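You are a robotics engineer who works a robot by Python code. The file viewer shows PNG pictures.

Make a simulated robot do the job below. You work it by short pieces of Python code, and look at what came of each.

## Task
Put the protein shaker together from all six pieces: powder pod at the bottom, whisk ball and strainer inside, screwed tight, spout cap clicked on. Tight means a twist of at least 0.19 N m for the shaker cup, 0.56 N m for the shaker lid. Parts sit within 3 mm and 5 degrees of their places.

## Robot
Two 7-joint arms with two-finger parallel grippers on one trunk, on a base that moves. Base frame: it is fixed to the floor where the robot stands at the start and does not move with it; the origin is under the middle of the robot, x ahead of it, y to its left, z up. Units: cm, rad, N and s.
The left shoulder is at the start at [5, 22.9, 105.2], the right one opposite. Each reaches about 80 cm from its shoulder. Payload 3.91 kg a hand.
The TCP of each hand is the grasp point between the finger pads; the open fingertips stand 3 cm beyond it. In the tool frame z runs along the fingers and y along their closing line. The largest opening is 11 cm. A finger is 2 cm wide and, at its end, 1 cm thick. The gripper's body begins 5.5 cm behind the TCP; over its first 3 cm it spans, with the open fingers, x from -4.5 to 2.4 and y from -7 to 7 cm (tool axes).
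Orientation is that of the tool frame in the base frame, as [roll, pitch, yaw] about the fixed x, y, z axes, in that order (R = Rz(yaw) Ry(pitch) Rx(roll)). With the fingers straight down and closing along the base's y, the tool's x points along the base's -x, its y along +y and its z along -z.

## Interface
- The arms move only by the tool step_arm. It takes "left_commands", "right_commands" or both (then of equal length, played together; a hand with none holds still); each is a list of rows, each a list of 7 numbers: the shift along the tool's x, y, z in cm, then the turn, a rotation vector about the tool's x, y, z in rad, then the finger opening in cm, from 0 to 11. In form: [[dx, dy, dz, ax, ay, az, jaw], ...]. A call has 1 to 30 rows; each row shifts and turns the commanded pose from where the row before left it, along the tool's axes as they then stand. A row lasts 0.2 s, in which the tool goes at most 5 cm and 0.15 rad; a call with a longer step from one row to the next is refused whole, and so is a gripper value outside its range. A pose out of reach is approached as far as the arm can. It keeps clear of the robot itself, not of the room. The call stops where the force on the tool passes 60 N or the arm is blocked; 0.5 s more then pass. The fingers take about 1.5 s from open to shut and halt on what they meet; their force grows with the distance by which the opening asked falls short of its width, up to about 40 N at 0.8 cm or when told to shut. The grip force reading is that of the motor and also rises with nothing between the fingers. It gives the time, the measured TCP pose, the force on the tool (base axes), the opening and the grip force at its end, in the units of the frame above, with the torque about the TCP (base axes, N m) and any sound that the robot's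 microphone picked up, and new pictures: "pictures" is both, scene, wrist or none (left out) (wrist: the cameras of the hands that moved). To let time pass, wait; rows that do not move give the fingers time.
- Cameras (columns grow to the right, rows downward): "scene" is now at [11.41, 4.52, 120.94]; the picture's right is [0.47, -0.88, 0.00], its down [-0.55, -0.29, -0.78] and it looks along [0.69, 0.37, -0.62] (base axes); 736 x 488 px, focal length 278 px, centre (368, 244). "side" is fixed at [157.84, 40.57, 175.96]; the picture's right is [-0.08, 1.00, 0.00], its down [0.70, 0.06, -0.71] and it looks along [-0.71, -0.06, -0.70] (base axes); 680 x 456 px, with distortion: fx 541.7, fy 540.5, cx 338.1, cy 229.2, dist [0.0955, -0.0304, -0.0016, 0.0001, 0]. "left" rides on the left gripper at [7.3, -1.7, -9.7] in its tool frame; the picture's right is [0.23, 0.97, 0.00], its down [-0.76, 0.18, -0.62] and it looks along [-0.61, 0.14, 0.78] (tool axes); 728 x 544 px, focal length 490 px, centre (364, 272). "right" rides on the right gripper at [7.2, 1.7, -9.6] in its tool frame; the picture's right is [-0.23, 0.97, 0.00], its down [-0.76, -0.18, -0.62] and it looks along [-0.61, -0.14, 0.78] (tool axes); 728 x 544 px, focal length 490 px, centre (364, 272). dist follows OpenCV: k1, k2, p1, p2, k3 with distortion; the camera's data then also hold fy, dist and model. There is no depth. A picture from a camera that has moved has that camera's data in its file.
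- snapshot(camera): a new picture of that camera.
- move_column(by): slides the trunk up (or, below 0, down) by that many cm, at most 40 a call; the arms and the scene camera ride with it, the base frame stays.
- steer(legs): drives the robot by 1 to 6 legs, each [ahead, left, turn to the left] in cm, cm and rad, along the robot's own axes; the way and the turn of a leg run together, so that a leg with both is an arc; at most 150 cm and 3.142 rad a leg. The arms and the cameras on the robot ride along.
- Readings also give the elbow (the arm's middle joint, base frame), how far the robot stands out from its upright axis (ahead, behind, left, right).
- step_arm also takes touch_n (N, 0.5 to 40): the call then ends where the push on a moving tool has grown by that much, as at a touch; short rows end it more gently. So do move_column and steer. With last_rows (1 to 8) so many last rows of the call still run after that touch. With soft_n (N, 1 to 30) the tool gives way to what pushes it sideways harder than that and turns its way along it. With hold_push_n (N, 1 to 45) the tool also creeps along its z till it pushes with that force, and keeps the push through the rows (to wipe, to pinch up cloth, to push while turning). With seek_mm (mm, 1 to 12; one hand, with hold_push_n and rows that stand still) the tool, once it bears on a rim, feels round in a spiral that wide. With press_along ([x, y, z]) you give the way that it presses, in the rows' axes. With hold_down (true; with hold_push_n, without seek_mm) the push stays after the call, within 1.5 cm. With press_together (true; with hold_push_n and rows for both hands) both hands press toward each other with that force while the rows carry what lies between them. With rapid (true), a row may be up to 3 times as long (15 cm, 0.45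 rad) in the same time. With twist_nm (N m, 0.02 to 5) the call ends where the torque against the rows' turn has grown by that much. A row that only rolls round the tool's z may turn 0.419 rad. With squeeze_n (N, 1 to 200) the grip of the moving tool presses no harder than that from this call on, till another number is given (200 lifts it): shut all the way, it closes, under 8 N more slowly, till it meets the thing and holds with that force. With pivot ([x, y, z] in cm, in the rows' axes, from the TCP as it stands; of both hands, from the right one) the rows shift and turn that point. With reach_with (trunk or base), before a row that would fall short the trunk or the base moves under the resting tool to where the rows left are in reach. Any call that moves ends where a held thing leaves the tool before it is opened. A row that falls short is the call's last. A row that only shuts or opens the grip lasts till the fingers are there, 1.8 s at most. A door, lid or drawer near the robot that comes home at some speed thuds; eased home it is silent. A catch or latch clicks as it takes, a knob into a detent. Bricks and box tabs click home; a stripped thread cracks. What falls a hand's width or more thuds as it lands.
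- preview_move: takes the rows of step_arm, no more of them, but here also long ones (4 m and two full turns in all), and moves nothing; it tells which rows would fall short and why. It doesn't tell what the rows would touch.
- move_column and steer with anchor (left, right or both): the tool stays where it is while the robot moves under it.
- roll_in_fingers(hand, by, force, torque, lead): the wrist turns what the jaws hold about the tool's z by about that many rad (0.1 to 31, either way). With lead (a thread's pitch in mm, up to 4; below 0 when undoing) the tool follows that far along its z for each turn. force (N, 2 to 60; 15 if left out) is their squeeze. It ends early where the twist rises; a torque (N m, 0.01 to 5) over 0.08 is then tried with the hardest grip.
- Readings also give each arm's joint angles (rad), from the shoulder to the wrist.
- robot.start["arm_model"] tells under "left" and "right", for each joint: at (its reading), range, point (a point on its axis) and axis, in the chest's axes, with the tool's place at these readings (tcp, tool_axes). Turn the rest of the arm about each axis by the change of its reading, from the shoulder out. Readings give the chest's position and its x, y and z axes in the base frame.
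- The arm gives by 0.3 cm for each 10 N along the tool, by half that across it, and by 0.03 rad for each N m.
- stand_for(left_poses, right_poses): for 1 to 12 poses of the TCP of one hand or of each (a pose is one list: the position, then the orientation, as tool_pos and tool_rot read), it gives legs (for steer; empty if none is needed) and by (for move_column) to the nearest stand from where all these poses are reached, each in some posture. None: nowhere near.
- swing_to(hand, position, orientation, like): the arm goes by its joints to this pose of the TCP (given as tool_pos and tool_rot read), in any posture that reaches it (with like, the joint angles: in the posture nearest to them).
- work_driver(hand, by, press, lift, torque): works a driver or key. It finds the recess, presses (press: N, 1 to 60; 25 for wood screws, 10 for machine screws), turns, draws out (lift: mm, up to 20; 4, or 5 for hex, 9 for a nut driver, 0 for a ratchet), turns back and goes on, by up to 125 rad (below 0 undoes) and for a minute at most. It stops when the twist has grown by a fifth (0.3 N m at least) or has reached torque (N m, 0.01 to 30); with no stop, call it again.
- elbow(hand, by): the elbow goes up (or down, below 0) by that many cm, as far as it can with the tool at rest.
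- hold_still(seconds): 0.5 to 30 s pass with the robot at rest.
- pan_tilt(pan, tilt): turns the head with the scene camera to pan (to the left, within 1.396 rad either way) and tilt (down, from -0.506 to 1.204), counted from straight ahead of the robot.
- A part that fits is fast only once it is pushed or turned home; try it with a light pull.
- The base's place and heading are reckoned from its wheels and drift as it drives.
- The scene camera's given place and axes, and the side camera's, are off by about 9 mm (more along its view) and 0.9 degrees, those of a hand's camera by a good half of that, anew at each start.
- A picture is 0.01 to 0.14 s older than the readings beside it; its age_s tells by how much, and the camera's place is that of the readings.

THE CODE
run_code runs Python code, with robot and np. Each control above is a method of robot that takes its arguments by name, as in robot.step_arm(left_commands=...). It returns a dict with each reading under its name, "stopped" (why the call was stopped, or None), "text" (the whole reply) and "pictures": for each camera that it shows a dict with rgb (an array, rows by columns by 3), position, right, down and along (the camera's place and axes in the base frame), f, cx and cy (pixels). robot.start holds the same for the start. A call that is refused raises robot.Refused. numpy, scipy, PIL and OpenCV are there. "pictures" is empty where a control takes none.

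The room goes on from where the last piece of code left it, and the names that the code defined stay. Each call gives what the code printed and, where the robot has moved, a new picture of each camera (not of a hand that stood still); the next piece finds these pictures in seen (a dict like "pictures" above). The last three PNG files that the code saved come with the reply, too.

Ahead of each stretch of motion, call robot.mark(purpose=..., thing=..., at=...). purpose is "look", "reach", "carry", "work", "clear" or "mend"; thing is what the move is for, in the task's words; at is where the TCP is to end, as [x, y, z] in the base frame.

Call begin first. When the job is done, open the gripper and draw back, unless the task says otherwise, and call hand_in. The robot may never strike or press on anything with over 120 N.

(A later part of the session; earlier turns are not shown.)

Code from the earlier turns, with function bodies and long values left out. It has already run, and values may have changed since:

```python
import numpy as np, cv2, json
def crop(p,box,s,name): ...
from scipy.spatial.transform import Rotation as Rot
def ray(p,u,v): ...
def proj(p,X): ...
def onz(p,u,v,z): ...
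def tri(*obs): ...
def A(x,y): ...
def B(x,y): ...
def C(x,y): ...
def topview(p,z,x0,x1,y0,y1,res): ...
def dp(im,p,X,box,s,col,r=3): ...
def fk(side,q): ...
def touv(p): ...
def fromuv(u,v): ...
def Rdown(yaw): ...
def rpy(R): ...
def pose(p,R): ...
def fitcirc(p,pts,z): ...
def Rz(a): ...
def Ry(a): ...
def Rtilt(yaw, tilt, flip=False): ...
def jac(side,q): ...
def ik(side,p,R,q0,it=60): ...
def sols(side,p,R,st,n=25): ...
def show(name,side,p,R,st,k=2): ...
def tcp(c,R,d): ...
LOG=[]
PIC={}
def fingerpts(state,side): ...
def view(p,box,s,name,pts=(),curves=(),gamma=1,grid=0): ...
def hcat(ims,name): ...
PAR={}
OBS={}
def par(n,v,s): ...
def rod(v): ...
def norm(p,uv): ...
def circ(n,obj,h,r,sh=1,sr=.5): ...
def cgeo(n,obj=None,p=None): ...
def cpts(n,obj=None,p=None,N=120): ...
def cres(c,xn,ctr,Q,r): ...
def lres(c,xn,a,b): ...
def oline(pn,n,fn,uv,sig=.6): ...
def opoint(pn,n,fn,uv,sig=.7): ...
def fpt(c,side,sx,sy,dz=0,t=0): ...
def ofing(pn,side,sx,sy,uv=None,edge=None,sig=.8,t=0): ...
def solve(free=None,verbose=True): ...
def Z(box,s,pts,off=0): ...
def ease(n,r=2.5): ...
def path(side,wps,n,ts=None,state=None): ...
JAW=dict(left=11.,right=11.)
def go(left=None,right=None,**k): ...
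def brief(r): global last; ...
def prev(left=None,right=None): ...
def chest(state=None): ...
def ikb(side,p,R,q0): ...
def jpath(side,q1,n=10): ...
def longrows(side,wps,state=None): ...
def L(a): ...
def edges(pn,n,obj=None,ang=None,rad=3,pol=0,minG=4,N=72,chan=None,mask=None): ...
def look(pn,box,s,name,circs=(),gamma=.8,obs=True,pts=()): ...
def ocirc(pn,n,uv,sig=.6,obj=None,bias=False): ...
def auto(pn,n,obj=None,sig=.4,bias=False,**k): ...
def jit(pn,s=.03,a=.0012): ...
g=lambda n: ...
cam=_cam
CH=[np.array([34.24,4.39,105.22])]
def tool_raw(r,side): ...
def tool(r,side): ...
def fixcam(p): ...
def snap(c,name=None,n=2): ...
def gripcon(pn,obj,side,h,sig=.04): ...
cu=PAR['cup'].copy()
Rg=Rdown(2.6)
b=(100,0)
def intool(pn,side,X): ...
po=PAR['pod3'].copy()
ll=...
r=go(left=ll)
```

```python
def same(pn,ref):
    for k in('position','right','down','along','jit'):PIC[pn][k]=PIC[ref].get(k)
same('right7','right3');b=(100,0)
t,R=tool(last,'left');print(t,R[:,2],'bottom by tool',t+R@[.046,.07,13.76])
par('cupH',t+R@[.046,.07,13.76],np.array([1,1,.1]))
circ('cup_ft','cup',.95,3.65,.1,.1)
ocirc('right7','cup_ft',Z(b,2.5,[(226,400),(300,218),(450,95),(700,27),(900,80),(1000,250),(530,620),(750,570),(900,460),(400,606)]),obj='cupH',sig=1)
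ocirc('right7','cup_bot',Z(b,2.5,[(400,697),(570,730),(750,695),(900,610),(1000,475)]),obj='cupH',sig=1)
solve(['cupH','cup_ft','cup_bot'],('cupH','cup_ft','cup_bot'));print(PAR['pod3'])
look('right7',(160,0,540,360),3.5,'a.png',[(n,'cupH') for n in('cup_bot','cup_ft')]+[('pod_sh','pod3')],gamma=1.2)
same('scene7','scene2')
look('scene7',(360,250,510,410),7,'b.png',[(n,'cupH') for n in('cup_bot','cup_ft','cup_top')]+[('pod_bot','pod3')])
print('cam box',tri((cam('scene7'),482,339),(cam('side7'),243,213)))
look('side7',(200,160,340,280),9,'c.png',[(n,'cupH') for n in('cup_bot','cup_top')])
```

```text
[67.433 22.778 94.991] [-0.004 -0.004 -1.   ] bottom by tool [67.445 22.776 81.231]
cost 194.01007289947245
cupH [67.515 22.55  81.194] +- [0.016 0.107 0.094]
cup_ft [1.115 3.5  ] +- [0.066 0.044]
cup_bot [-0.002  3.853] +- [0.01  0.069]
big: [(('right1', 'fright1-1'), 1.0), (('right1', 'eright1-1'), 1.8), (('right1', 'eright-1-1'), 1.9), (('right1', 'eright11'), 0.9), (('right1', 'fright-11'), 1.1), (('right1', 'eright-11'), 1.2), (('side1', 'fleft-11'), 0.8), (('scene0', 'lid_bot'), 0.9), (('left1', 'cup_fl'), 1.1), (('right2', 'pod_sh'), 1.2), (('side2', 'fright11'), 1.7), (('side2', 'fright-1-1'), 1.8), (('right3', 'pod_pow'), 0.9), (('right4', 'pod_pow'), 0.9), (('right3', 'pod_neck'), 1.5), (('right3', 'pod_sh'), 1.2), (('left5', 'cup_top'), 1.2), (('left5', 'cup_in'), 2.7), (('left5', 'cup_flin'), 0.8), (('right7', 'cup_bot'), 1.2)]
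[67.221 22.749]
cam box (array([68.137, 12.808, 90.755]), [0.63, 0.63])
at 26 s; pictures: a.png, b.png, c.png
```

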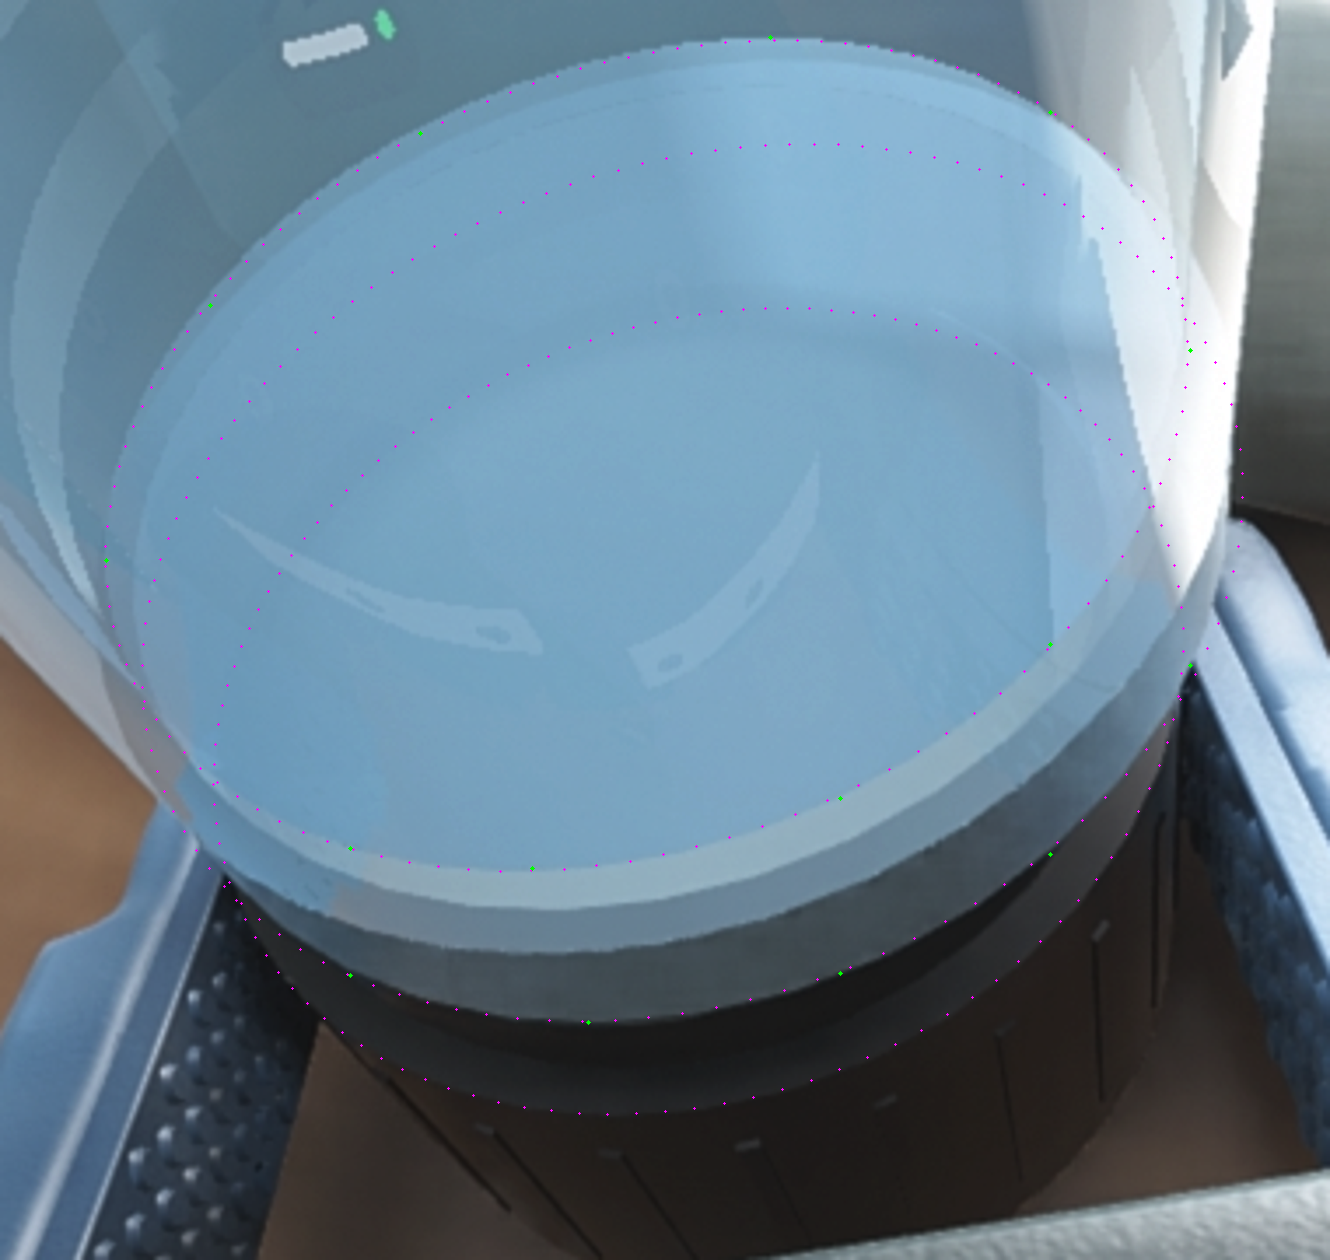

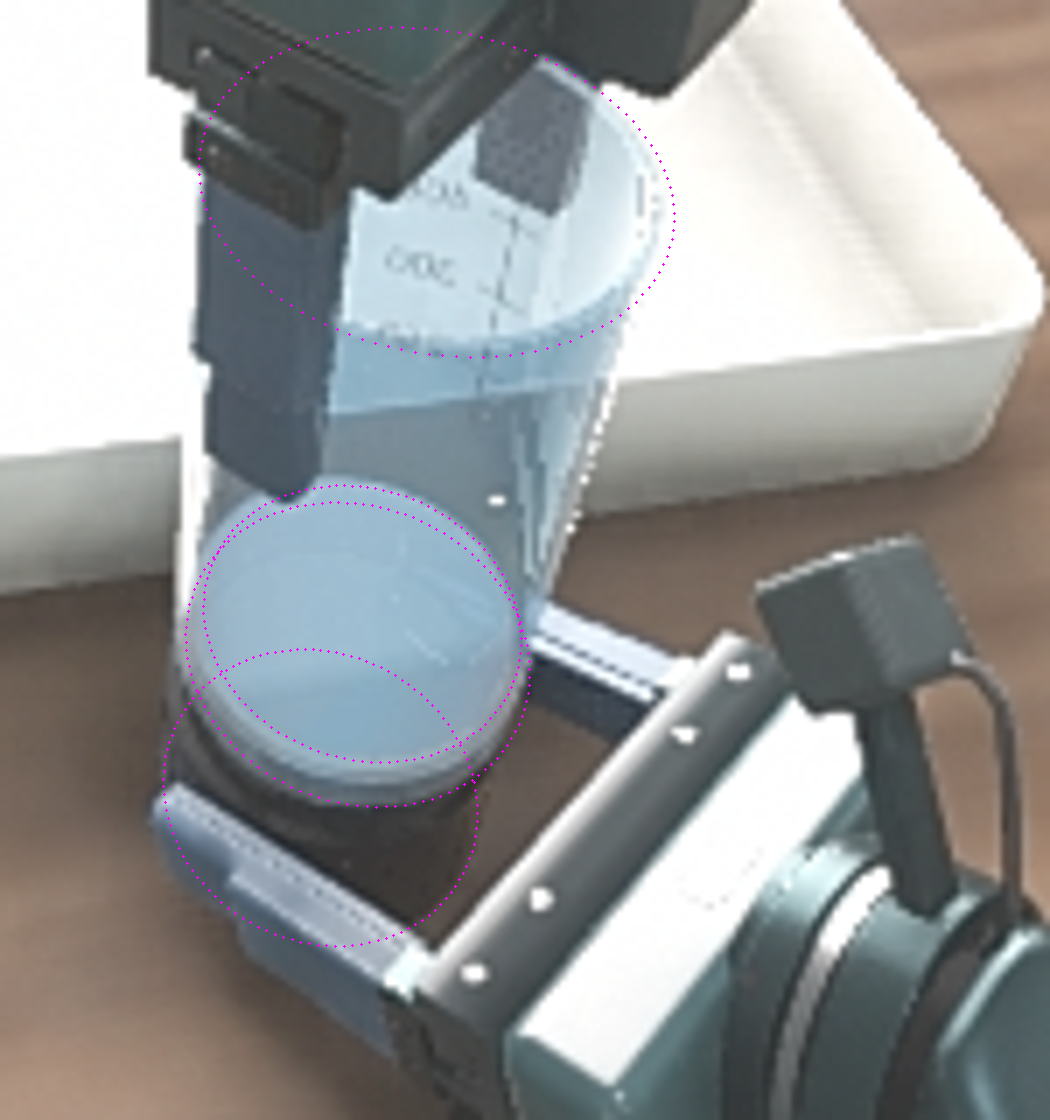

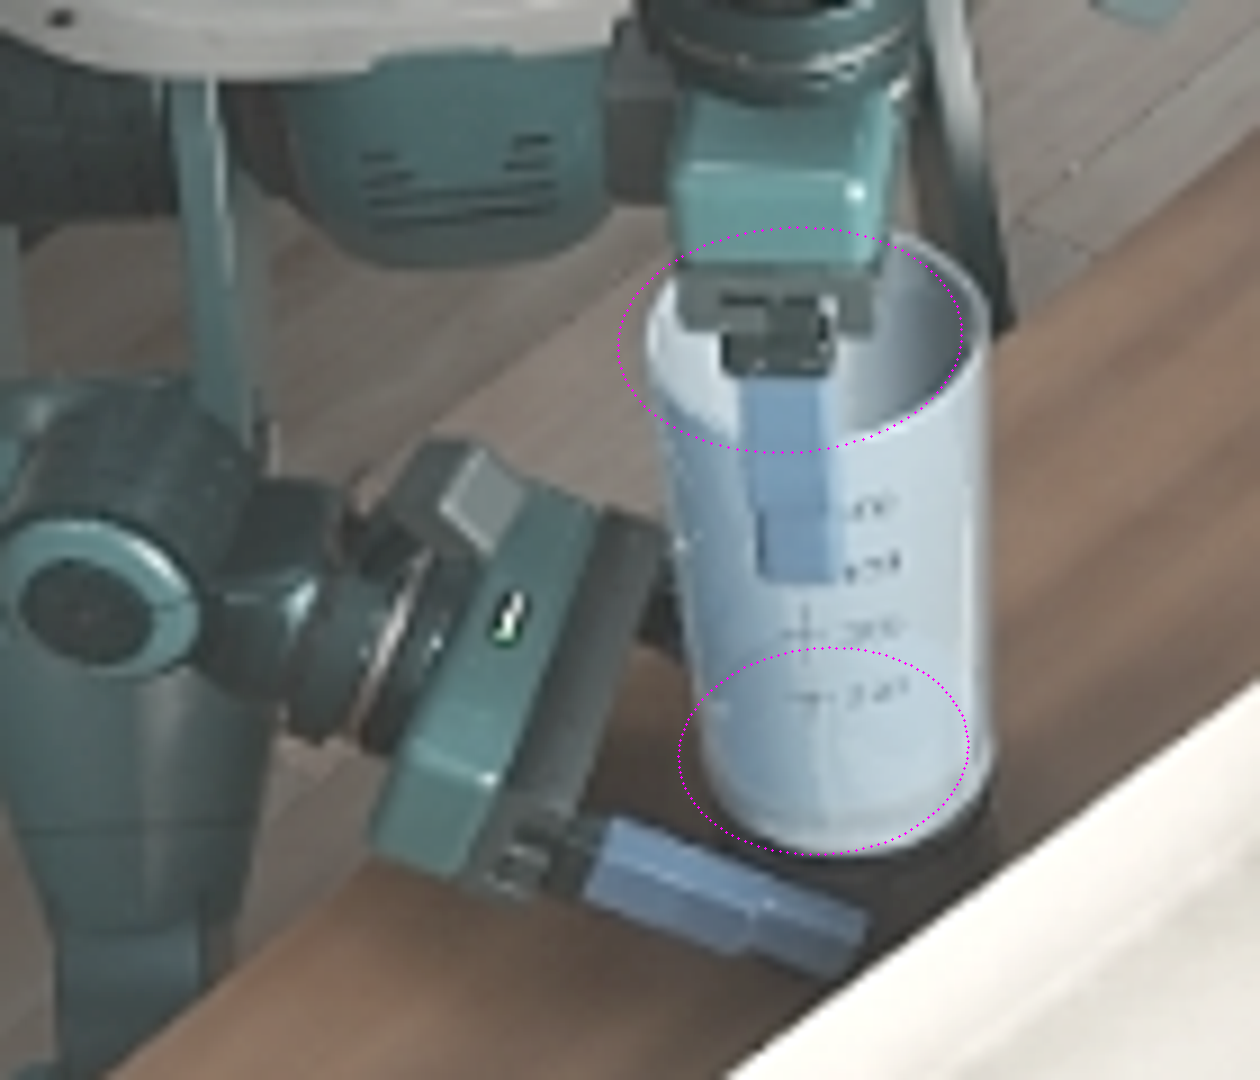

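```python
for pn in ('scene2','side2','right2'):
    par('pod_'+pn,PAR['pod2'],1)
    for k in [k for k in OBS if k[0]==pn and k[1].startswith('pod')]:
        ocirc(pn,k[1],OBS[k][2],.5,'pod_'+pn,bias=(k[1]=='pod_pow' and pn!='right2'))
same('scene4','scene2')
for it in range(2):
    for pn in ('scene4','side4'):print(auto(pn,'pod_pow','pod3',bias=True,pol=-1,sig=.3,rad=3.5))
    solve(verbose=False)
solve(verbose=('cam','zt','pod','fing','cup','j_','cap','lid'))
look('side7',(200,160,340,280),9,'c.png',[(n,'cupH') for n in('cup_bot','cup_top')])
```

```text
72
72
72
72
cost 191.914019714784
cam_scene [ 0.881  1.043 -0.411  0.014  0.005  0.002] +- [0.12  0.136 0.108 0.002 0.002 0.002]
cam_side [ 0.297  0.103  0.45   0.003  0.003 -0.004] +- [0.416 0.445 0.232 0.003 0.003 0.001]
cam_left [-0.291  0.3    0.654 -0.002 -0.004  0.003] +- [0.024 0.04  0.044 0.002 0.001 0.001]
cam_right [ 0.109  0.075 -0.993  0.003 -0.01   0.004] +- [0.037 0.05  0.049 0.003 0.002 0.002]
fing [0.957 2.984] +- [0.009 0.047]
zt [75.002] +- [0.074]
lid [50.993 55.628] +- [0.056 0.051]
cap [59.66  88.936] +- [0.076 0.098]
cup [66.894 73.429] +- [0.04  0.044]
pod [71.014 15.768] +- [0.064 0.067]
pod_pow [5.029 3.262] +- [0.049 0.014]
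pod_sh [4.349 3.912] +- [0.05  0.018]
pod_bot [0.001 3.851] +- [0.01  0.029]
cup_top [14.713  4.233] +- [0.073 0.016]
cup_fl [0.822 3.77 ] +- [0.092 0.046]
cup_bot [-0.002  3.851] +- [0.01  0.073]
lid_top [1.617 4.688] +- [0.07  0.025]
lid_bot [0.    4.765] +- [0.01  0.047]
cap_top [1.344 1.782] +- [0.097 0.014]
cap_bot [-0.001  1.829] +- [0.01  0.059]
pod2 [67.102 22.949] +- [0.041 0.055]
pod_neck [5.01  3.542] +- [0.049 0.017]
j_left0 [ 0.009  0.024  0.036  0.001 -0.    -0.   ] +- [0.057 0.058 0.052 0.001 0.001 0.001]
j_right2 [ 0.    -0.001 -0.065 -0.     0.    -0.   ] +- [0.06  0.06  0.053 0.001 0.001 0.001]
j_scene0 [-0.012 -0.024 -0.006 -0.     0.     0.   ] +- [0.057 0.058 0.056 0.001 0.001 0.001]
j_scene1 [-0.007  0.011 -0.016  0.     0.    -0.   ] +- [0.053 0.052 0.055 0.001 0.001 0.001]
j_scene2 [ 0.013  0.008  0.017  0.    -0.    -0.   ] +- [0.054 0.052 0.057 0.001 0.001 0.001]
j_right3 [ 0.003 -0.051  0.024  0.001  0.    -0.   ] +- [0.04  0.047 0.04  0.001 0.001 0.001]
j_left4 [ 0.006 -0.016 -0.022  0.     0.    -0.   ] +- [0.038 0.038 0.043 0.001 0.001 0.001]
pod3 [67.17  22.923] +- [0.041 0.054]
cup_flin [0.971 3.71 ] +- [0.205 0.068]
j_left5 [ 0.029 -0.007  0.06   0.001 -0.     0.   ] +- [0.039 0.039 0.04  0.001 0.001 0.001]
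cup_in [14.559  4.011] +- [0.089 0.022]
cup@left [ 0.03  0.   13.76 -0.   -0.  ] +- [0.3  0.3  0.15 0.02 0.02]
cupH [67.483 22.588 81.2  ] +- [0.045 0.125 0.094]
cup_ft [1.119 3.499] +- [0.069 0.048]
pod_scene2 [67.121 22.927] +- [0.055 0.064]
pod_side2 [67.437 22.353] +- [0.087 0.103]
pod_right2 [67.074 23.103] +- [0.077 0.111]
big: [(('left1', 'eleft-11'), 0.9), (('right1', 'fright1-1'), 1.1), (('right1', 'eright1-1'), 1.6), (('right1', 'fright-1-1'), 0.8), (('right1', 'eright-1-1'), 1.7), (('right1', 'fright-11'), 1.1), (('right1', 'eright-11'), 1.3), (('scene1', 'lid_bot'), 0.8), (('scene0', 'lid_bot'), 0.9), (('left1', 'cup_fl'), 1.1), (('right3', 'pod_pow'), 0.9), (('right4', 'pod_pow'), 0.9), (('right3', 'pod_neck'), 1.5), (('right3', 'pod_sh'), 1.4), (('left5', 'cup_top'), 1.2), (('left5', 'cup_in'), 2.7), (('left5', 'cup_flin'), 0.8), (('right7', 'cup_bot'), 1.2)]
at 26 s; pictures: c.png
```

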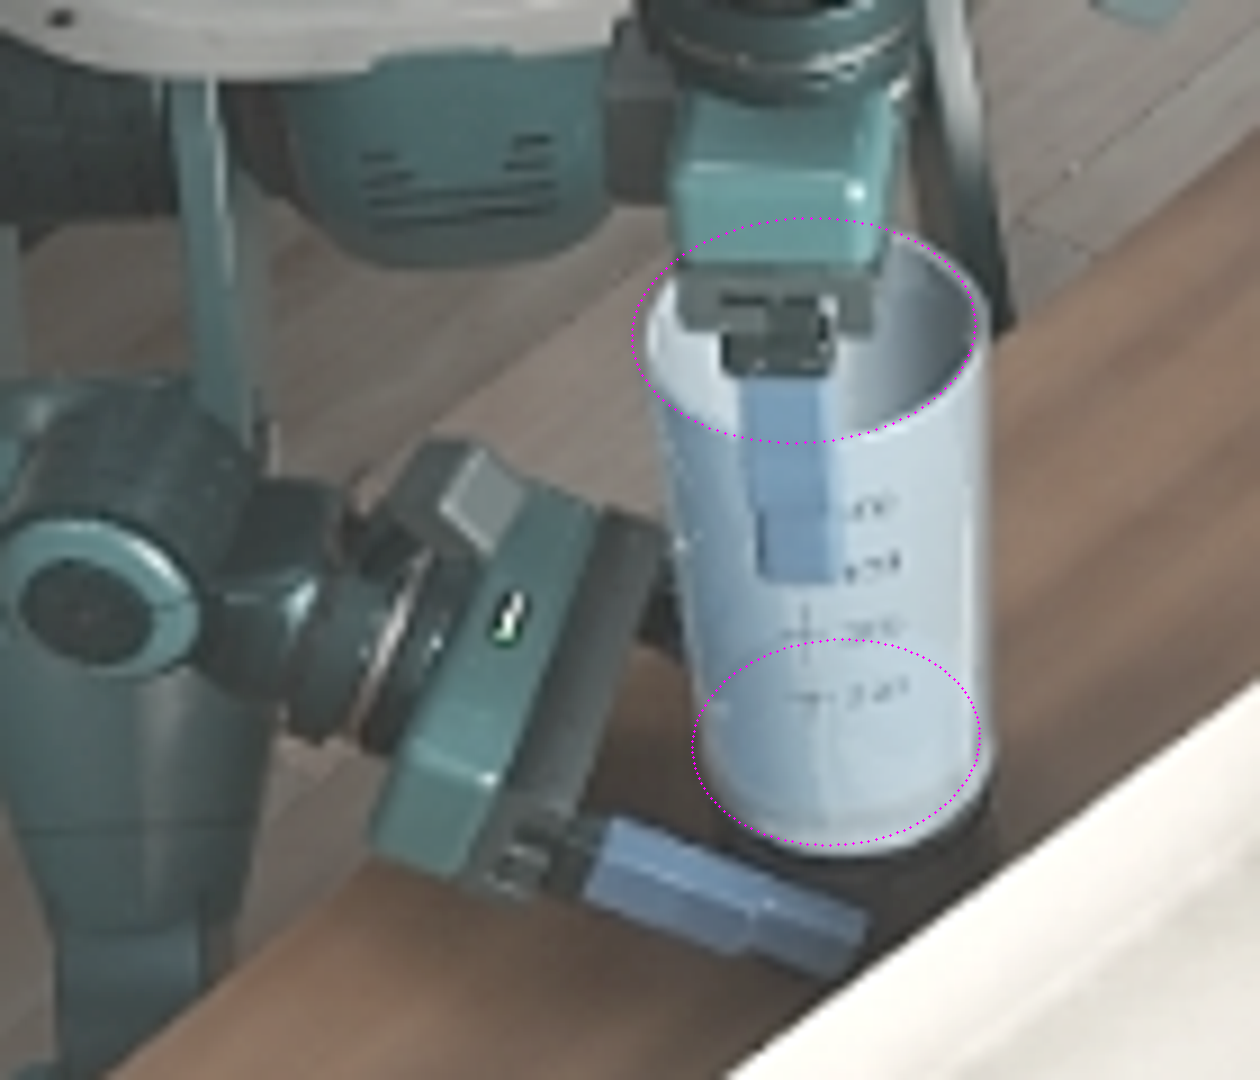

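```python
cb=intool('left5','left',cgeo('cup_bot')[0]);print(cb,intool('left5','left',cgeo('cup_top')[0]))
t,R=tool(last,'left');print('by tool',t+R@cb)
par('cupH',t+R@cb,np.array([1,1,.15]));circ('cup_ft','cup',1,3.65,.2,.2)
ocirc('side7','cup_top',Z((200,160),9,[(646,335),(990,322),(680,412),(860,446),(950,405),(900,236)]),obj='cupH',sig=.5)
ocirc('side7','cup_bot',Z((200,160),9,[(706,760),(840,853),(760,832),(930,835),(993,750)]),obj='cupH',sig=.5)
ocirc('scene7','cup_top',Z((360,250),7,[(540,58),(663,210),(470,358),(590,325),(350,337)]),obj='cupH',sig=.7)
ocirc('scene7','cup_ft',Z((360,250),7,[(340,476),(200,570),(450,513),(517,610)]),obj='cupH',sig=.7)
solve(verbose=('cupH','cup_ft','cup_bot','pod3','zt','pod_neck','pod_sh'))
```

```text
[ 0.023  0.04  13.928] [-0.033 -0.032 -0.786]
by tool [67.415 22.751 81.063]
cost 194.96304355648314
zt [74.993] +- [0.067]
pod_sh [4.358 3.913] +- [0.047 0.017]
cup_bot [-0.001  3.944] +- [0.01  0.037]
pod_neck [5.018 3.544] +- [0.047 0.017]
pod3 [67.17  22.933] +- [0.04  0.054]
cupH [67.457 22.842 80.925] +- [0.042 0.059 0.074]
cup_ft [1.189 3.6  ] +- [0.063 0.022]
big: [(('left1', 'eleft-11'), 1.0), (('right1', 'fright1-1'), 1.1), (('right1', 'eright1-1'), 1.6), (('right1', 'fright-1-1'), 0.8), (('right1', 'eright-1-1'), 1.7), (('right1', 'fright-11'), 1.1), (('right1', 'eright-11'), 1.3), (('scene0', 'lid_bot'), 0.9), (('left1', 'cup_fl'), 1.0), (('right3', 'pod_pow'), 0.9), (('right4', 'pod_pow'), 0.9), (('right3', 'pod_neck'), 1.5), (('right3', 'pod_sh'), 1.4), (('left5', 'cup_top'), 1.2), (('left5', 'cup_in'), 2.7), (('right7', 'cup_bot'), 1.1)]
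at 26 s; pictures: none, as the robot has not moved
```

```python
def lin(side,d,n,jaw=None,rot=(0,0,0)):
    t,R=tool(last,side);rows=[];Rc=R.copy()
    for i in range(n):
        rv=R.T@np.array(rot,float)/n
        rows.append([*L(Rc.T@np.array(d,float)/n),*L(rv),float(JAW[side] if jaw is None else jaw)]);Rc=Rc@rod(rv)
    return rows
r=go(left=lin('left',[-.28,.1,-.4],2)+lin('left',[0,0,-1.4],10),touch_n=3)
snap('right','right8');same('right8','right3')
t,R=tool(last,'left');print(t,t+R@cb)
par('cup8',t+R@cb+[.04,.09,-.1],1)
look('right8',(160,0,540,360),3.5,'a.png',[(n,'cup8') for n in('cup_bot','cup_ft')]+[('pod_sh','pod3')],gamma=1)
```

```text
clock: 28.6
left_tool_pos: [67.18, 22.98, 93.96]
left_tool_rot: [-3.137, 0.007, 1.608]
left_contact_force: [1.2, -0.1, 0.1]
left_wrist_torque: [-0.03, -0.01, -0.01]
left_gripper_width: 8.32
left_gripper_force: 7.8
left_joint angles: [1.733, 0.604, -1.484, 2.047, -1.367, 1.663, 2.806]
left_elbow: [54.4, 50.03, 109.57]
right_tool_pos: [67.03, 20.96, 78.59]
right_tool_rot: [3.135, -1.185, 1.506]
right_contact_force: [-0.9, 0.2, 0.0]
right_wrist_torque: [0.01, -0.04, 0.01]
right_gripper_width: 7.61
right_gripper_force: 23.4
right_joint angles: [0.545, 0.536, -1.173, 2.063, -2.475, 0.555, 0.049]
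right_elbow: [62.86, -26.38, 81.84]
left joints allow a turn about the tool's z of: [5.76, -0.175]
chest position: [34.26, 4.44, 105.25]
stops so far: 1
stopped in row 9 (left hand): the force on the tool changed by as much as was asked; the commanded pose now lies on the row's line, as far along as the tool got

[67.161 22.884 93.989] [67.165 22.824 80.061]
at 29 s; pictures: scene, left, side, a.png
```

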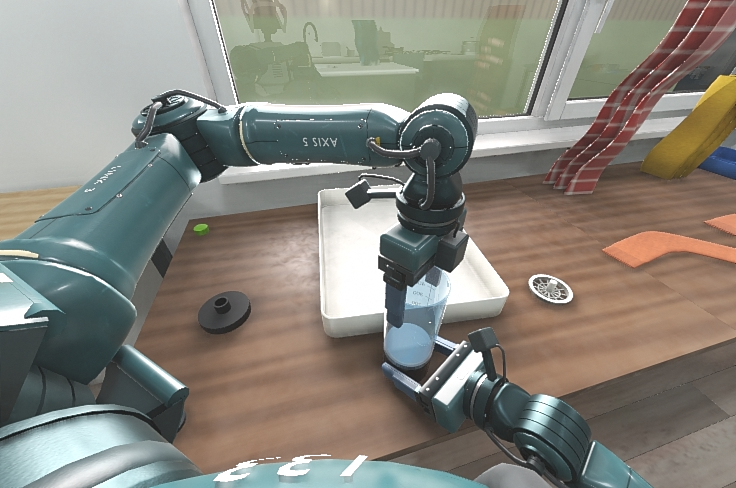

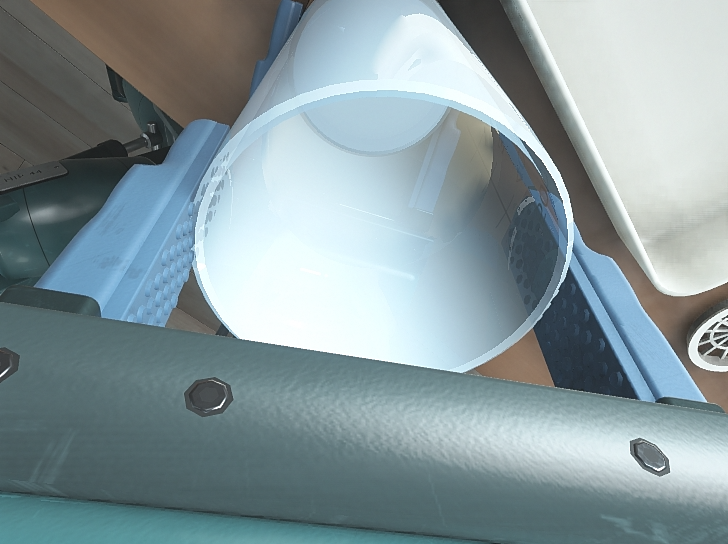

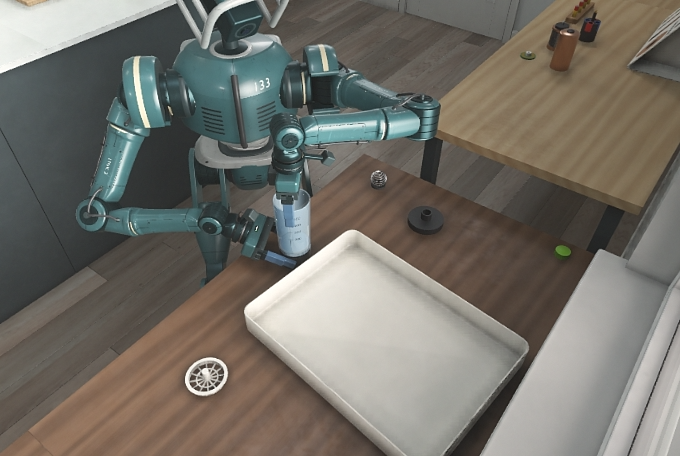

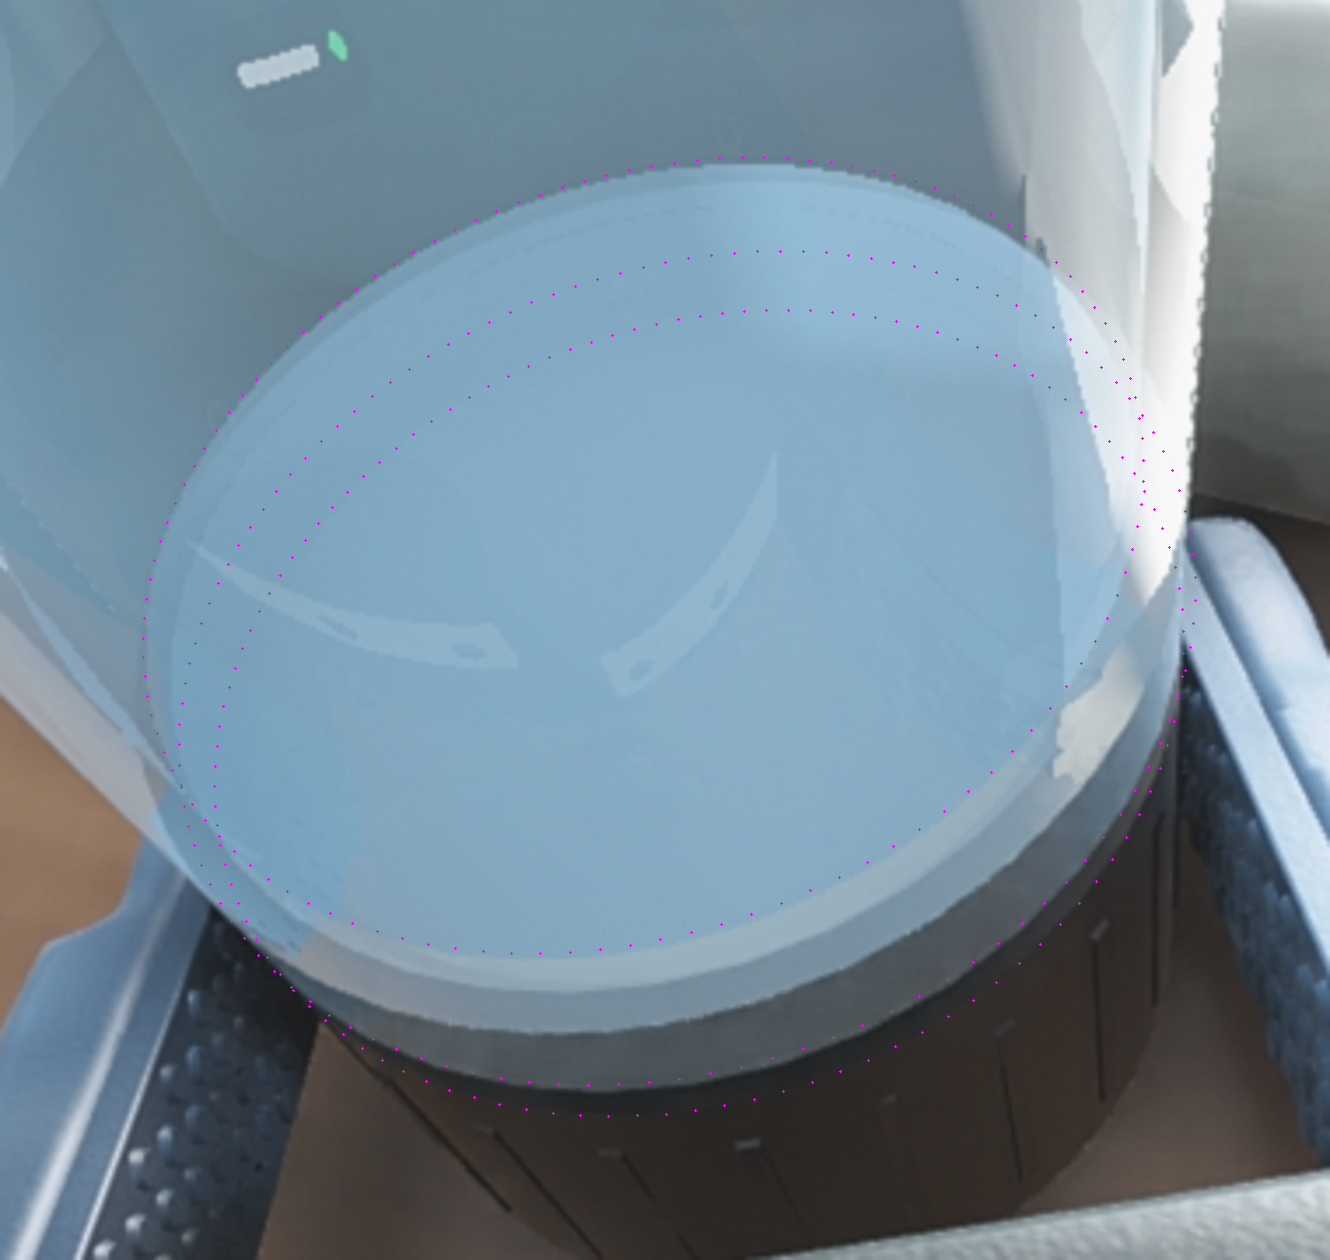

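```python
def fitcup(pn,name,init):
    par(name,init,1)
    for it in range(2):
        a=auto(pn,'cup_ft',name,ang=(110,250),rad=4,minG=2,sig=.5);b_=auto(pn,'cup_bot',name,ang=(-30,40),pol=-1,rad=4,minG=2,sig=.5)
        solve([name],False)
    print(name,PAR[name],a,b_,[np.round(OBS[(pn,k)][0](cam(pn)).std(),2) for k in('cup_ft','cup_bot') if (pn,k) in OBS])
PIC['right7b']=dict(PIC['right7'])
fitcup('right7b','cup7',PAR['cupH']);fitcup('right8','cup8',PAR['cup8'])
for k in [k for k in OBS if k[0] in('right7b','right8')]:OBS.pop(k)
snap('scene','scene8');same('scene8','scene2');snap('side','side8')
hcat([look('scene8',(375,310,450,390),9,None,[]),look('side8',(265,215,325,275),12,None,[])],'a.png')
```

```text
cup7 [67.44  22.813 80.963] 29 15 [np.float64(0.58), np.float64(0.97)]
cup8 [67.17  22.895 79.924] 29 15 [np.float64(0.43), np.float64(0.43)]
at 29 s; pictures: a.png
```

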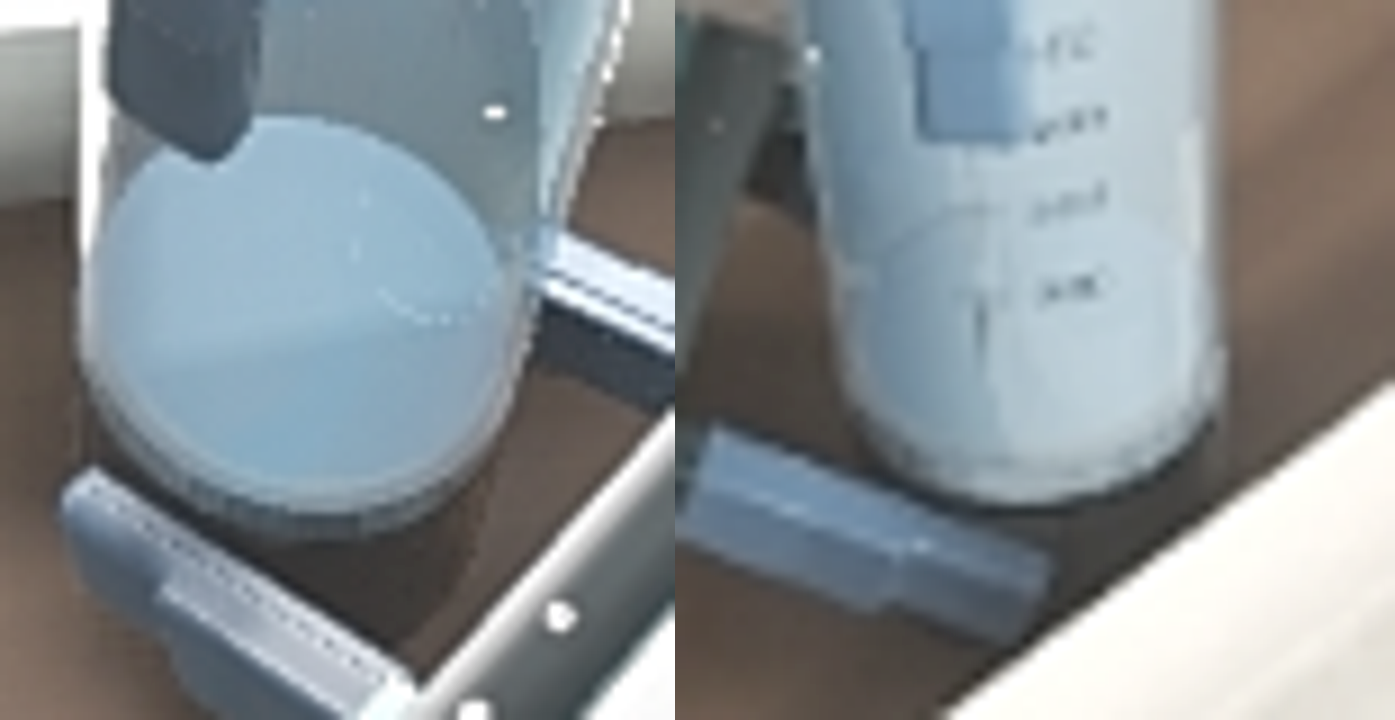

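```python
def brief(r):
    global last
    last=r;LOG.append({k:v for k,v in r.items() if k!='pictures'})
    print(' | '.join(l for l in r['text'].split('\n') if not l.startswith(('trunk travel','stands out','chest axes','head pan','robot x'))).replace('| right_tool_pos','\nright_tool_pos'));print()
robot.mark(purpose='work',thing='shaker cup',at=[67.2,22.9,93.5])
ax=np.array([.005,.0045,1]);ax/=np.linalg.norm(ax)
def turn(steps,jaw=0):return [[0,0,0,*L(ax*s),jaw] for s in steps]
r=go(left=turn([0,.05,.1]+[.148]*16),hold_push_n=4,twist_nm=.3)
snap('right','right9');same('right9','right3')
t,R=tool(last,'left');print(t,t+R@cb)
fitcup('right9','cup9',[67.17,22.9,t[2]-14.06])
look('right9',(160,0,540,360),3,'a.png',[(n,'cup9') for n in('cup_bot','cup_ft')]+[('pod_sh','pod3')],gamma=1)
for k in [k for k in OBS if k[0]=='right9']:OBS.pop(k)
```

```text
clock: 32.9 | left_tool_pos: [67.03, 22.78, 93.78] | left_tool_rot: [-3.128, 0.007, -0.909] | left_contact_force: [2.1, 1.1, 1.0] | left_wrist_torque: [0.1, -0.12, 0.02] | left_gripper_width: 8.32 | left_gripper_force: 8.3 | left_joint angles: [1.599, 0.579, -1.342, 2.056, -1.443, 1.785, 0.319] | left_elbow: [55.04, 49.88, 106.35] 
right_tool_pos: [67.01, 20.89, 78.5] | right_tool_rot: [3.128, -1.19, 1.514] | right_contact_force: [-1.7, 0.2, -0.5] | right_wrist_torque: [0.14, -0.18, -0.01] | right_gripper_width: 7.61 | right_gripper_force: 22.9 | right_joint angles: [0.543, 0.536, -1.173, 2.065, -2.478, 0.553, 0.049] | right_elbow: [63.04, -26.28, 81.84] | left joints allow a turn about the tool's z of: [3.316, -2.618] | chest position: [34.26, 4.45, 105.25] | stops so far: 1

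[67.017 22.785 93.801] [67.078 22.925 79.873]
cup9 [67.17  22.898 79.762] 29 15 [np.float64(0.44), np.float64(0.42)]
at 33 s; pictures: scene, left, side, a.png
```

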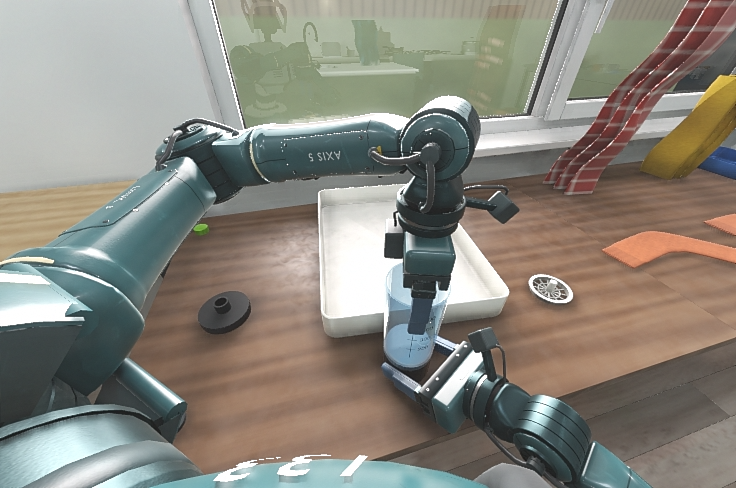

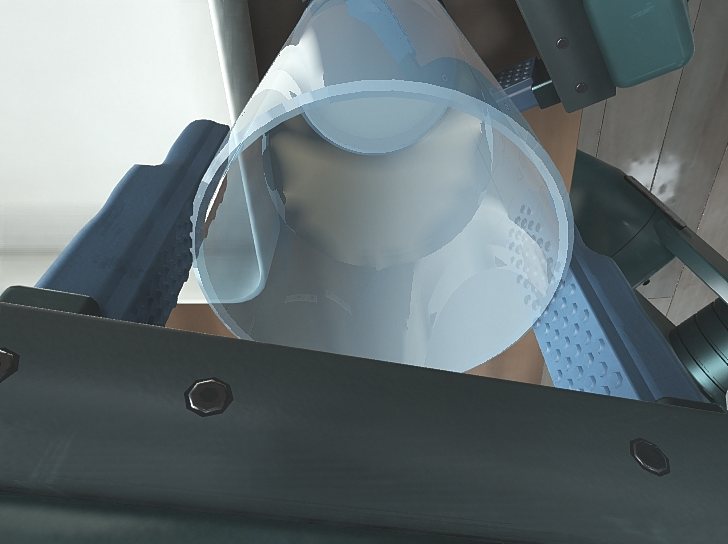

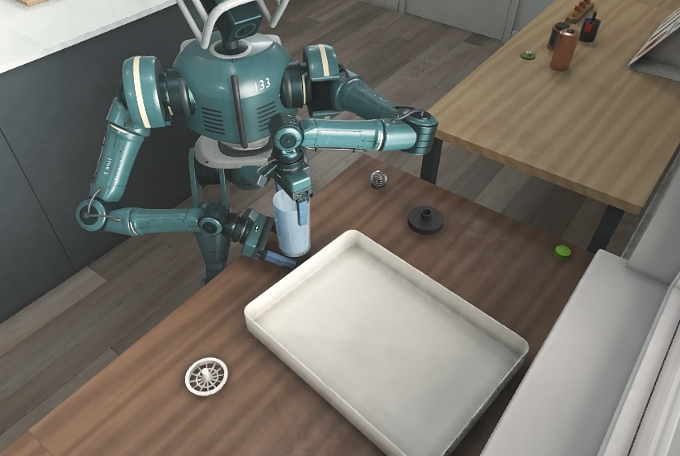

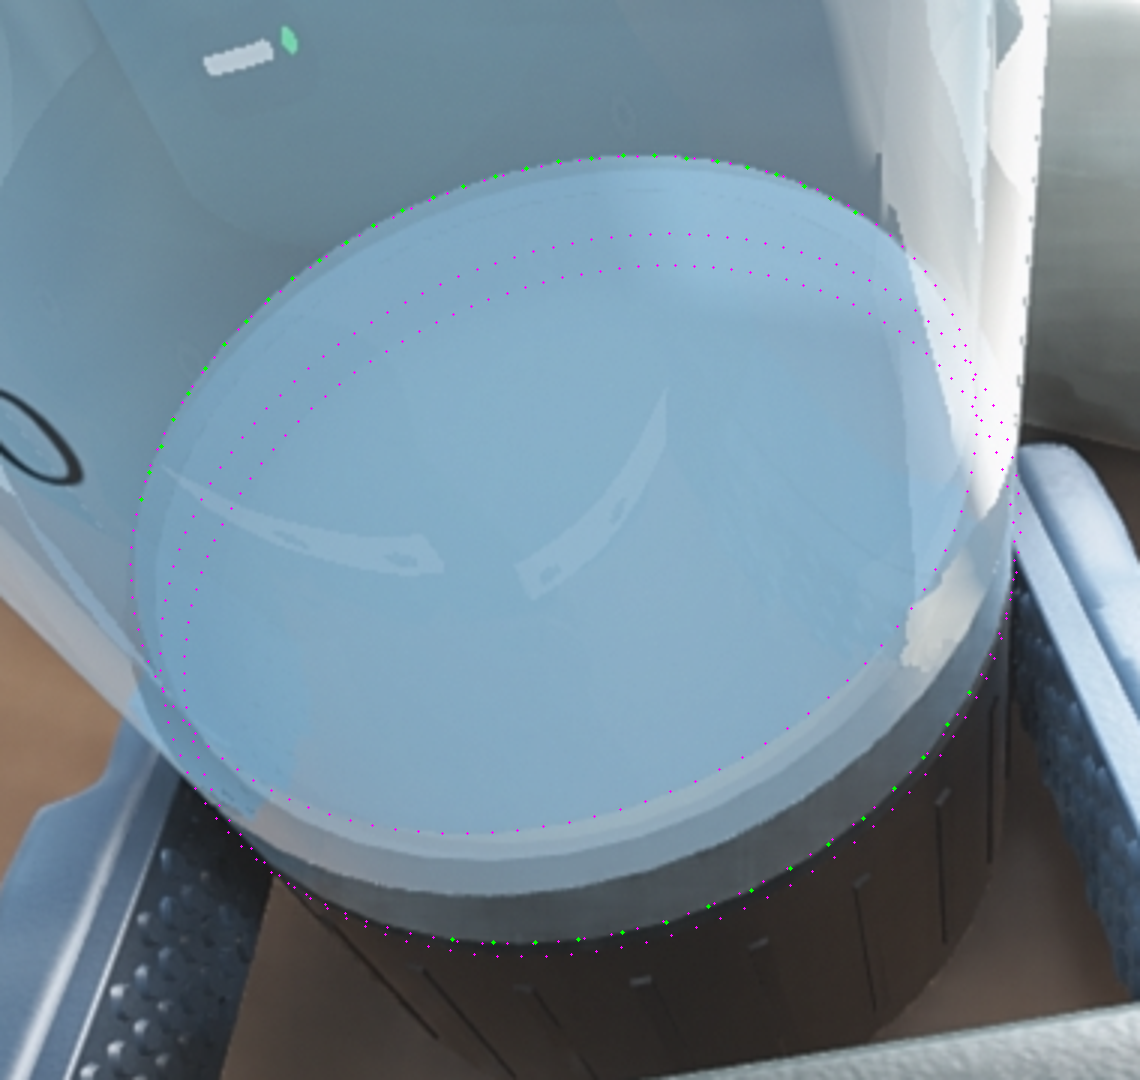

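```python
def turnfix(side,steps,d=(0,0,0),rot=(0,0,0),k=6,jaw=0):
    t,R=tool(last,side);rows=[]
    for i,s in enumerate(steps):
        f=1/k if i<k else 0
        Rn=rod(np.array(rot)*f)@R@rod(ax*s)
        rows.append([*L(R.T@np.array(d,float)*f),*L(Rot.from_matrix(R.T@Rn).as_rotvec()),jaw]);R=Rn
    return rows
t,R=tool(last,'left');a=R@ax;print(a)
r=go(left=turnfix('left',[.06]+[.14]*10+[.1]*16+[.05],d=[67.16-t[0],22.88-t[1],0],rot=np.cross(a,[0,0,-1])),hold_push_n=4,twist_nm=.3)
snap('right','right10');same('right10','right3')
t,R=tool(last,'left');print(t,R@ax)
fitcup('right10','cup10',[67.17,22.9,t[2]-14.05])
for k in [k for k in OBS if k[0]=='right10']:OBS.pop(k)
```

```text
[ 0.005  0.006 -1.   ]
clock: 38.8 | left_tool_pos: [67.25, 22.87, 93.68] | left_tool_rot: [-3.136, 0.007, 2.267] | left_contact_force: [1.3, -0.5, 3.2] | left_wrist_torque: [0.02, 0.01, 0.01] | left_gripper_width: 8.32 | left_gripper_force: 8.2 | left_joint angles: [1.48, 0.562, -1.218, 2.051, -1.494, 1.868, -2.789] | left_elbow: [55.71, 49.22, 103.36] 
right_tool_pos: [67.03, 20.91, 78.49] | right_tool_rot: [3.137, -1.188, 1.505] | right_contact_force: [-1.0, 0.3, -0.6] | right_wrist_torque: [-0.04, -0.01, -0.01] | right_gripper_width: 7.61 | right_gripper_force: 22.4 | right_joint angles: [0.545, 0.534, -1.173, 2.063, -2.475, 0.557, 0.051] | right_elbow: [63.51, -26.26, 81.92] | left joints allow a turn about the tool's z of: [0.175, -5.76] | chest position: [34.25, 4.44, 105.25] | stops so far: 1

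[67.188 22.853 93.641] [ 0.    -0.002 -1.   ]
cup10 [67.169 22.899 79.566] 29 15 [np.float64(0.39), np.float64(0.46)]
at 39 s; pictures: scene, left, side
```

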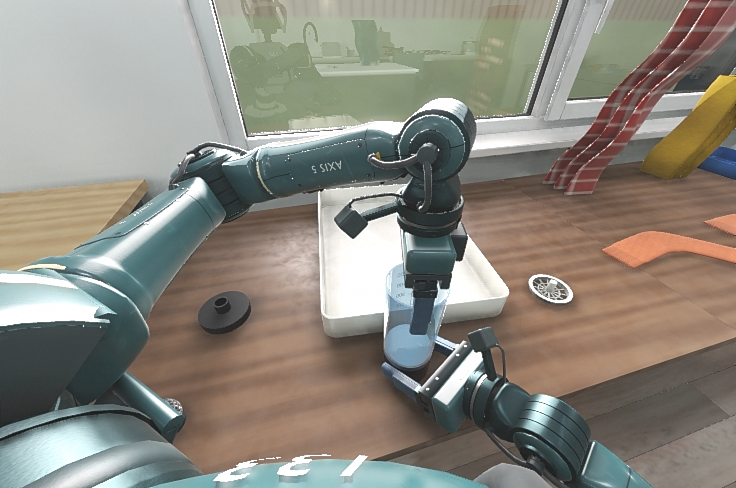

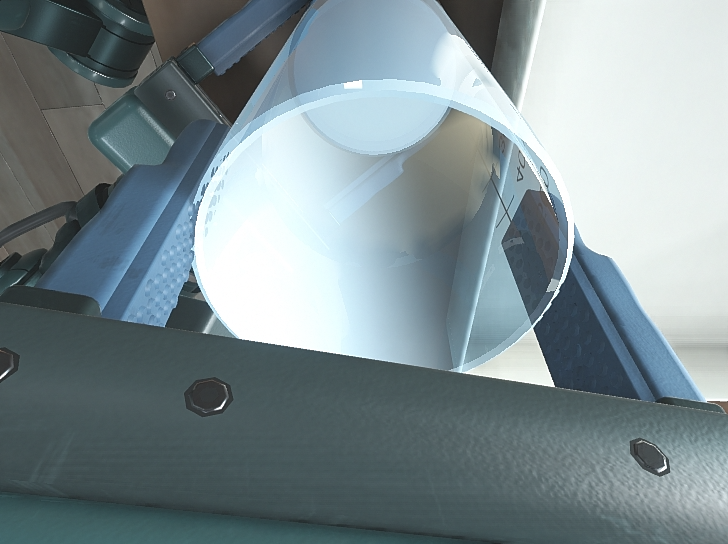

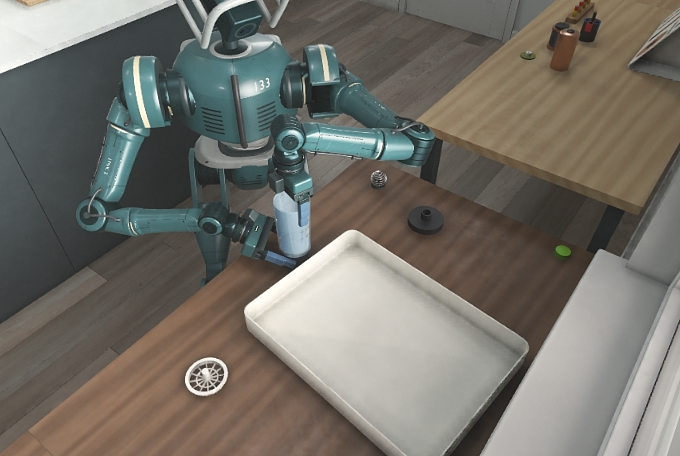

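```python
t,R=tool(last,'left');lev=R.T@np.cross(R[:,2],[0,0,-1])
rows=[[0,0,0,0,0,0,9.3],[0,0,-.05,float(lev[0]),float(lev[1]),-.14,9.3]]+[[0,0,0,0,0,-.41,9.3]]*8+[[0,0,0,0,0,-.15,9.3]]
r=go(left=rows)
t,R=tool(last,'left');print(t,R[:,2])
ax=R.T@[0,0,-1.]
d=np.array([67.17-t[0],22.88-t[1],0]);print(d)
r=go(left=(lin('left',d,1) if np.linalg.norm(d)>.08 else [])+[[0,0,0,0,0,0,0]])
r=go(left=turn([0]+[.07]*29),hold_push_n=3,twist_nm=.3)
snap('right','right11');same('right11','right3')
t,R=tool(last,'left');print(t,R@ax)
fitcup('right11','cup11',[67.17,22.9,79.48])
for k in [k for k in OBS if k[0]=='right11']:OBS.pop(k)
```

```text
clock: 41.7 | left_tool_pos: [67.21, 22.9, 93.68] | left_tool_rot: [3.139, -0.002, -0.444] | left_contact_force: [0.1, 1.0, -0.4] | left_wrist_torque: [0.01, 0.02, 0.04] | left_gripper_width: 9.32 | left_gripper_force: 0.0 | left_joint angles: [1.742, 0.606, -1.508, 2.051, -1.368, 1.648, 0.754] | left_elbow: [54.19, 50.06, 109.75] 
right_tool_pos: [67.04, 20.9, 78.48] | right_tool_rot: [3.138, -1.188, 1.503] | right_contact_force: [0.5, -0.3, -0.7] | right_wrist_torque: [0.04, 0.03, 0.04] | right_gripper_width: 7.61 | right_gripper_force: 22.2 | right_joint angles: [0.545, 0.534, -1.173, 2.063, -2.473, 0.555, 0.049] | right_elbow: [63.51, -26.26, 81.92] | left joints allow a turn about the tool's z of: [3.665, -2.269] | chest position: [34.26, 4.45, 105.25] | stops so far: 1

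[67.126 22.912 93.613] [-0.002 -0.002 -1.   ]
[ 0.044 -0.032  0.   ]
clock: 42.6 | left_tool_pos: [67.23, 22.91, 93.69] | left_tool_rot: [3.139, -0.002, -0.444] | left_contact_force: [-0.7, -0.2, -0.1] | left_mean force: [-0.26, -0.12, 0.2] | left_wrist_torque: [0.05, 0.01, -0.01] | left_gripper_width: 8.37 | left_gripper_force: 9.9 | left_joint angles: [1.742, 0.606, -1.506, 2.051, -1.368, 1.648, 0.754] | left_elbow: [54.19, 50.06, 109.75] 
right_tool_pos: [67.04, 20.91, 78.49] | right_tool_rot: [3.138, -1.188, 1.503] | right_contact_force: [0.1, -0.4, 0.9] | right_mean force: [0.18, -0.06, -0.06] | right_wrist_torque: [0.0, 0.05, 0.01] | right_gripper_width: 7.61 | right_gripper_force: 22.5 | right_joint angles: [0.545, 0.534, -1.173, 2.063, -2.473, 0.557, 0.051] | right_elbow: [62.93, -26.43, 81.94] | left joints allow a turn about the tool's z of: [3.665, -2.269] | chest position: [34.26, 4.45, 105.25] | stops so far: 1

clock: 46.0 | left_tool_pos: [67.12, 22.74, 93.44] | left_tool_rot: [-3.139, 0.005, -1.002] | left_contact_force: [-0.2, 0.0, -0.4] | left_wrist_torque: [0.02, 0.0, -0.11] | left_gripper_width: 8.33 | left_gripper_force: 8.0 | left_joint angles: [1.705, 0.6, -1.47, 2.051, -1.389, 1.681, 0.202] | left_elbow: [54.89, 50.04, 109.11] 
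right_tool_pos: [67.04, 20.9, 78.48] | right_tool_rot: [3.139, -1.185, 1.497] | right_contact_force: [-0.6, 0.2, -0.3] | right_wrist_torque: [0.02, 0.04, 0.09] | right_gripper_width: 7.61 | right_gripper_force: 22.9 | right_joint angles: [0.541, 0.534, -1.169, 2.065, -2.48, 0.559, 0.052] | right_elbow: [63.05, -26.4, 81.92] | left joints allow a turn about the tool's z of: [3.142, -2.793] | chest position: [34.26, 4.45, 105.25] | stops so far: 1 | stopped in row 10 (left hand): the torque grew by the amount asked; the commanded pose is now the measured one

[67.1   22.844 93.477] [ 0.     0.006 -1.   ]
cup11 [67.17  22.896 79.536] 29 15 [np.float64(0.39), np.float64(0.39)]
at 46 s; pictures: scene, left, side
```

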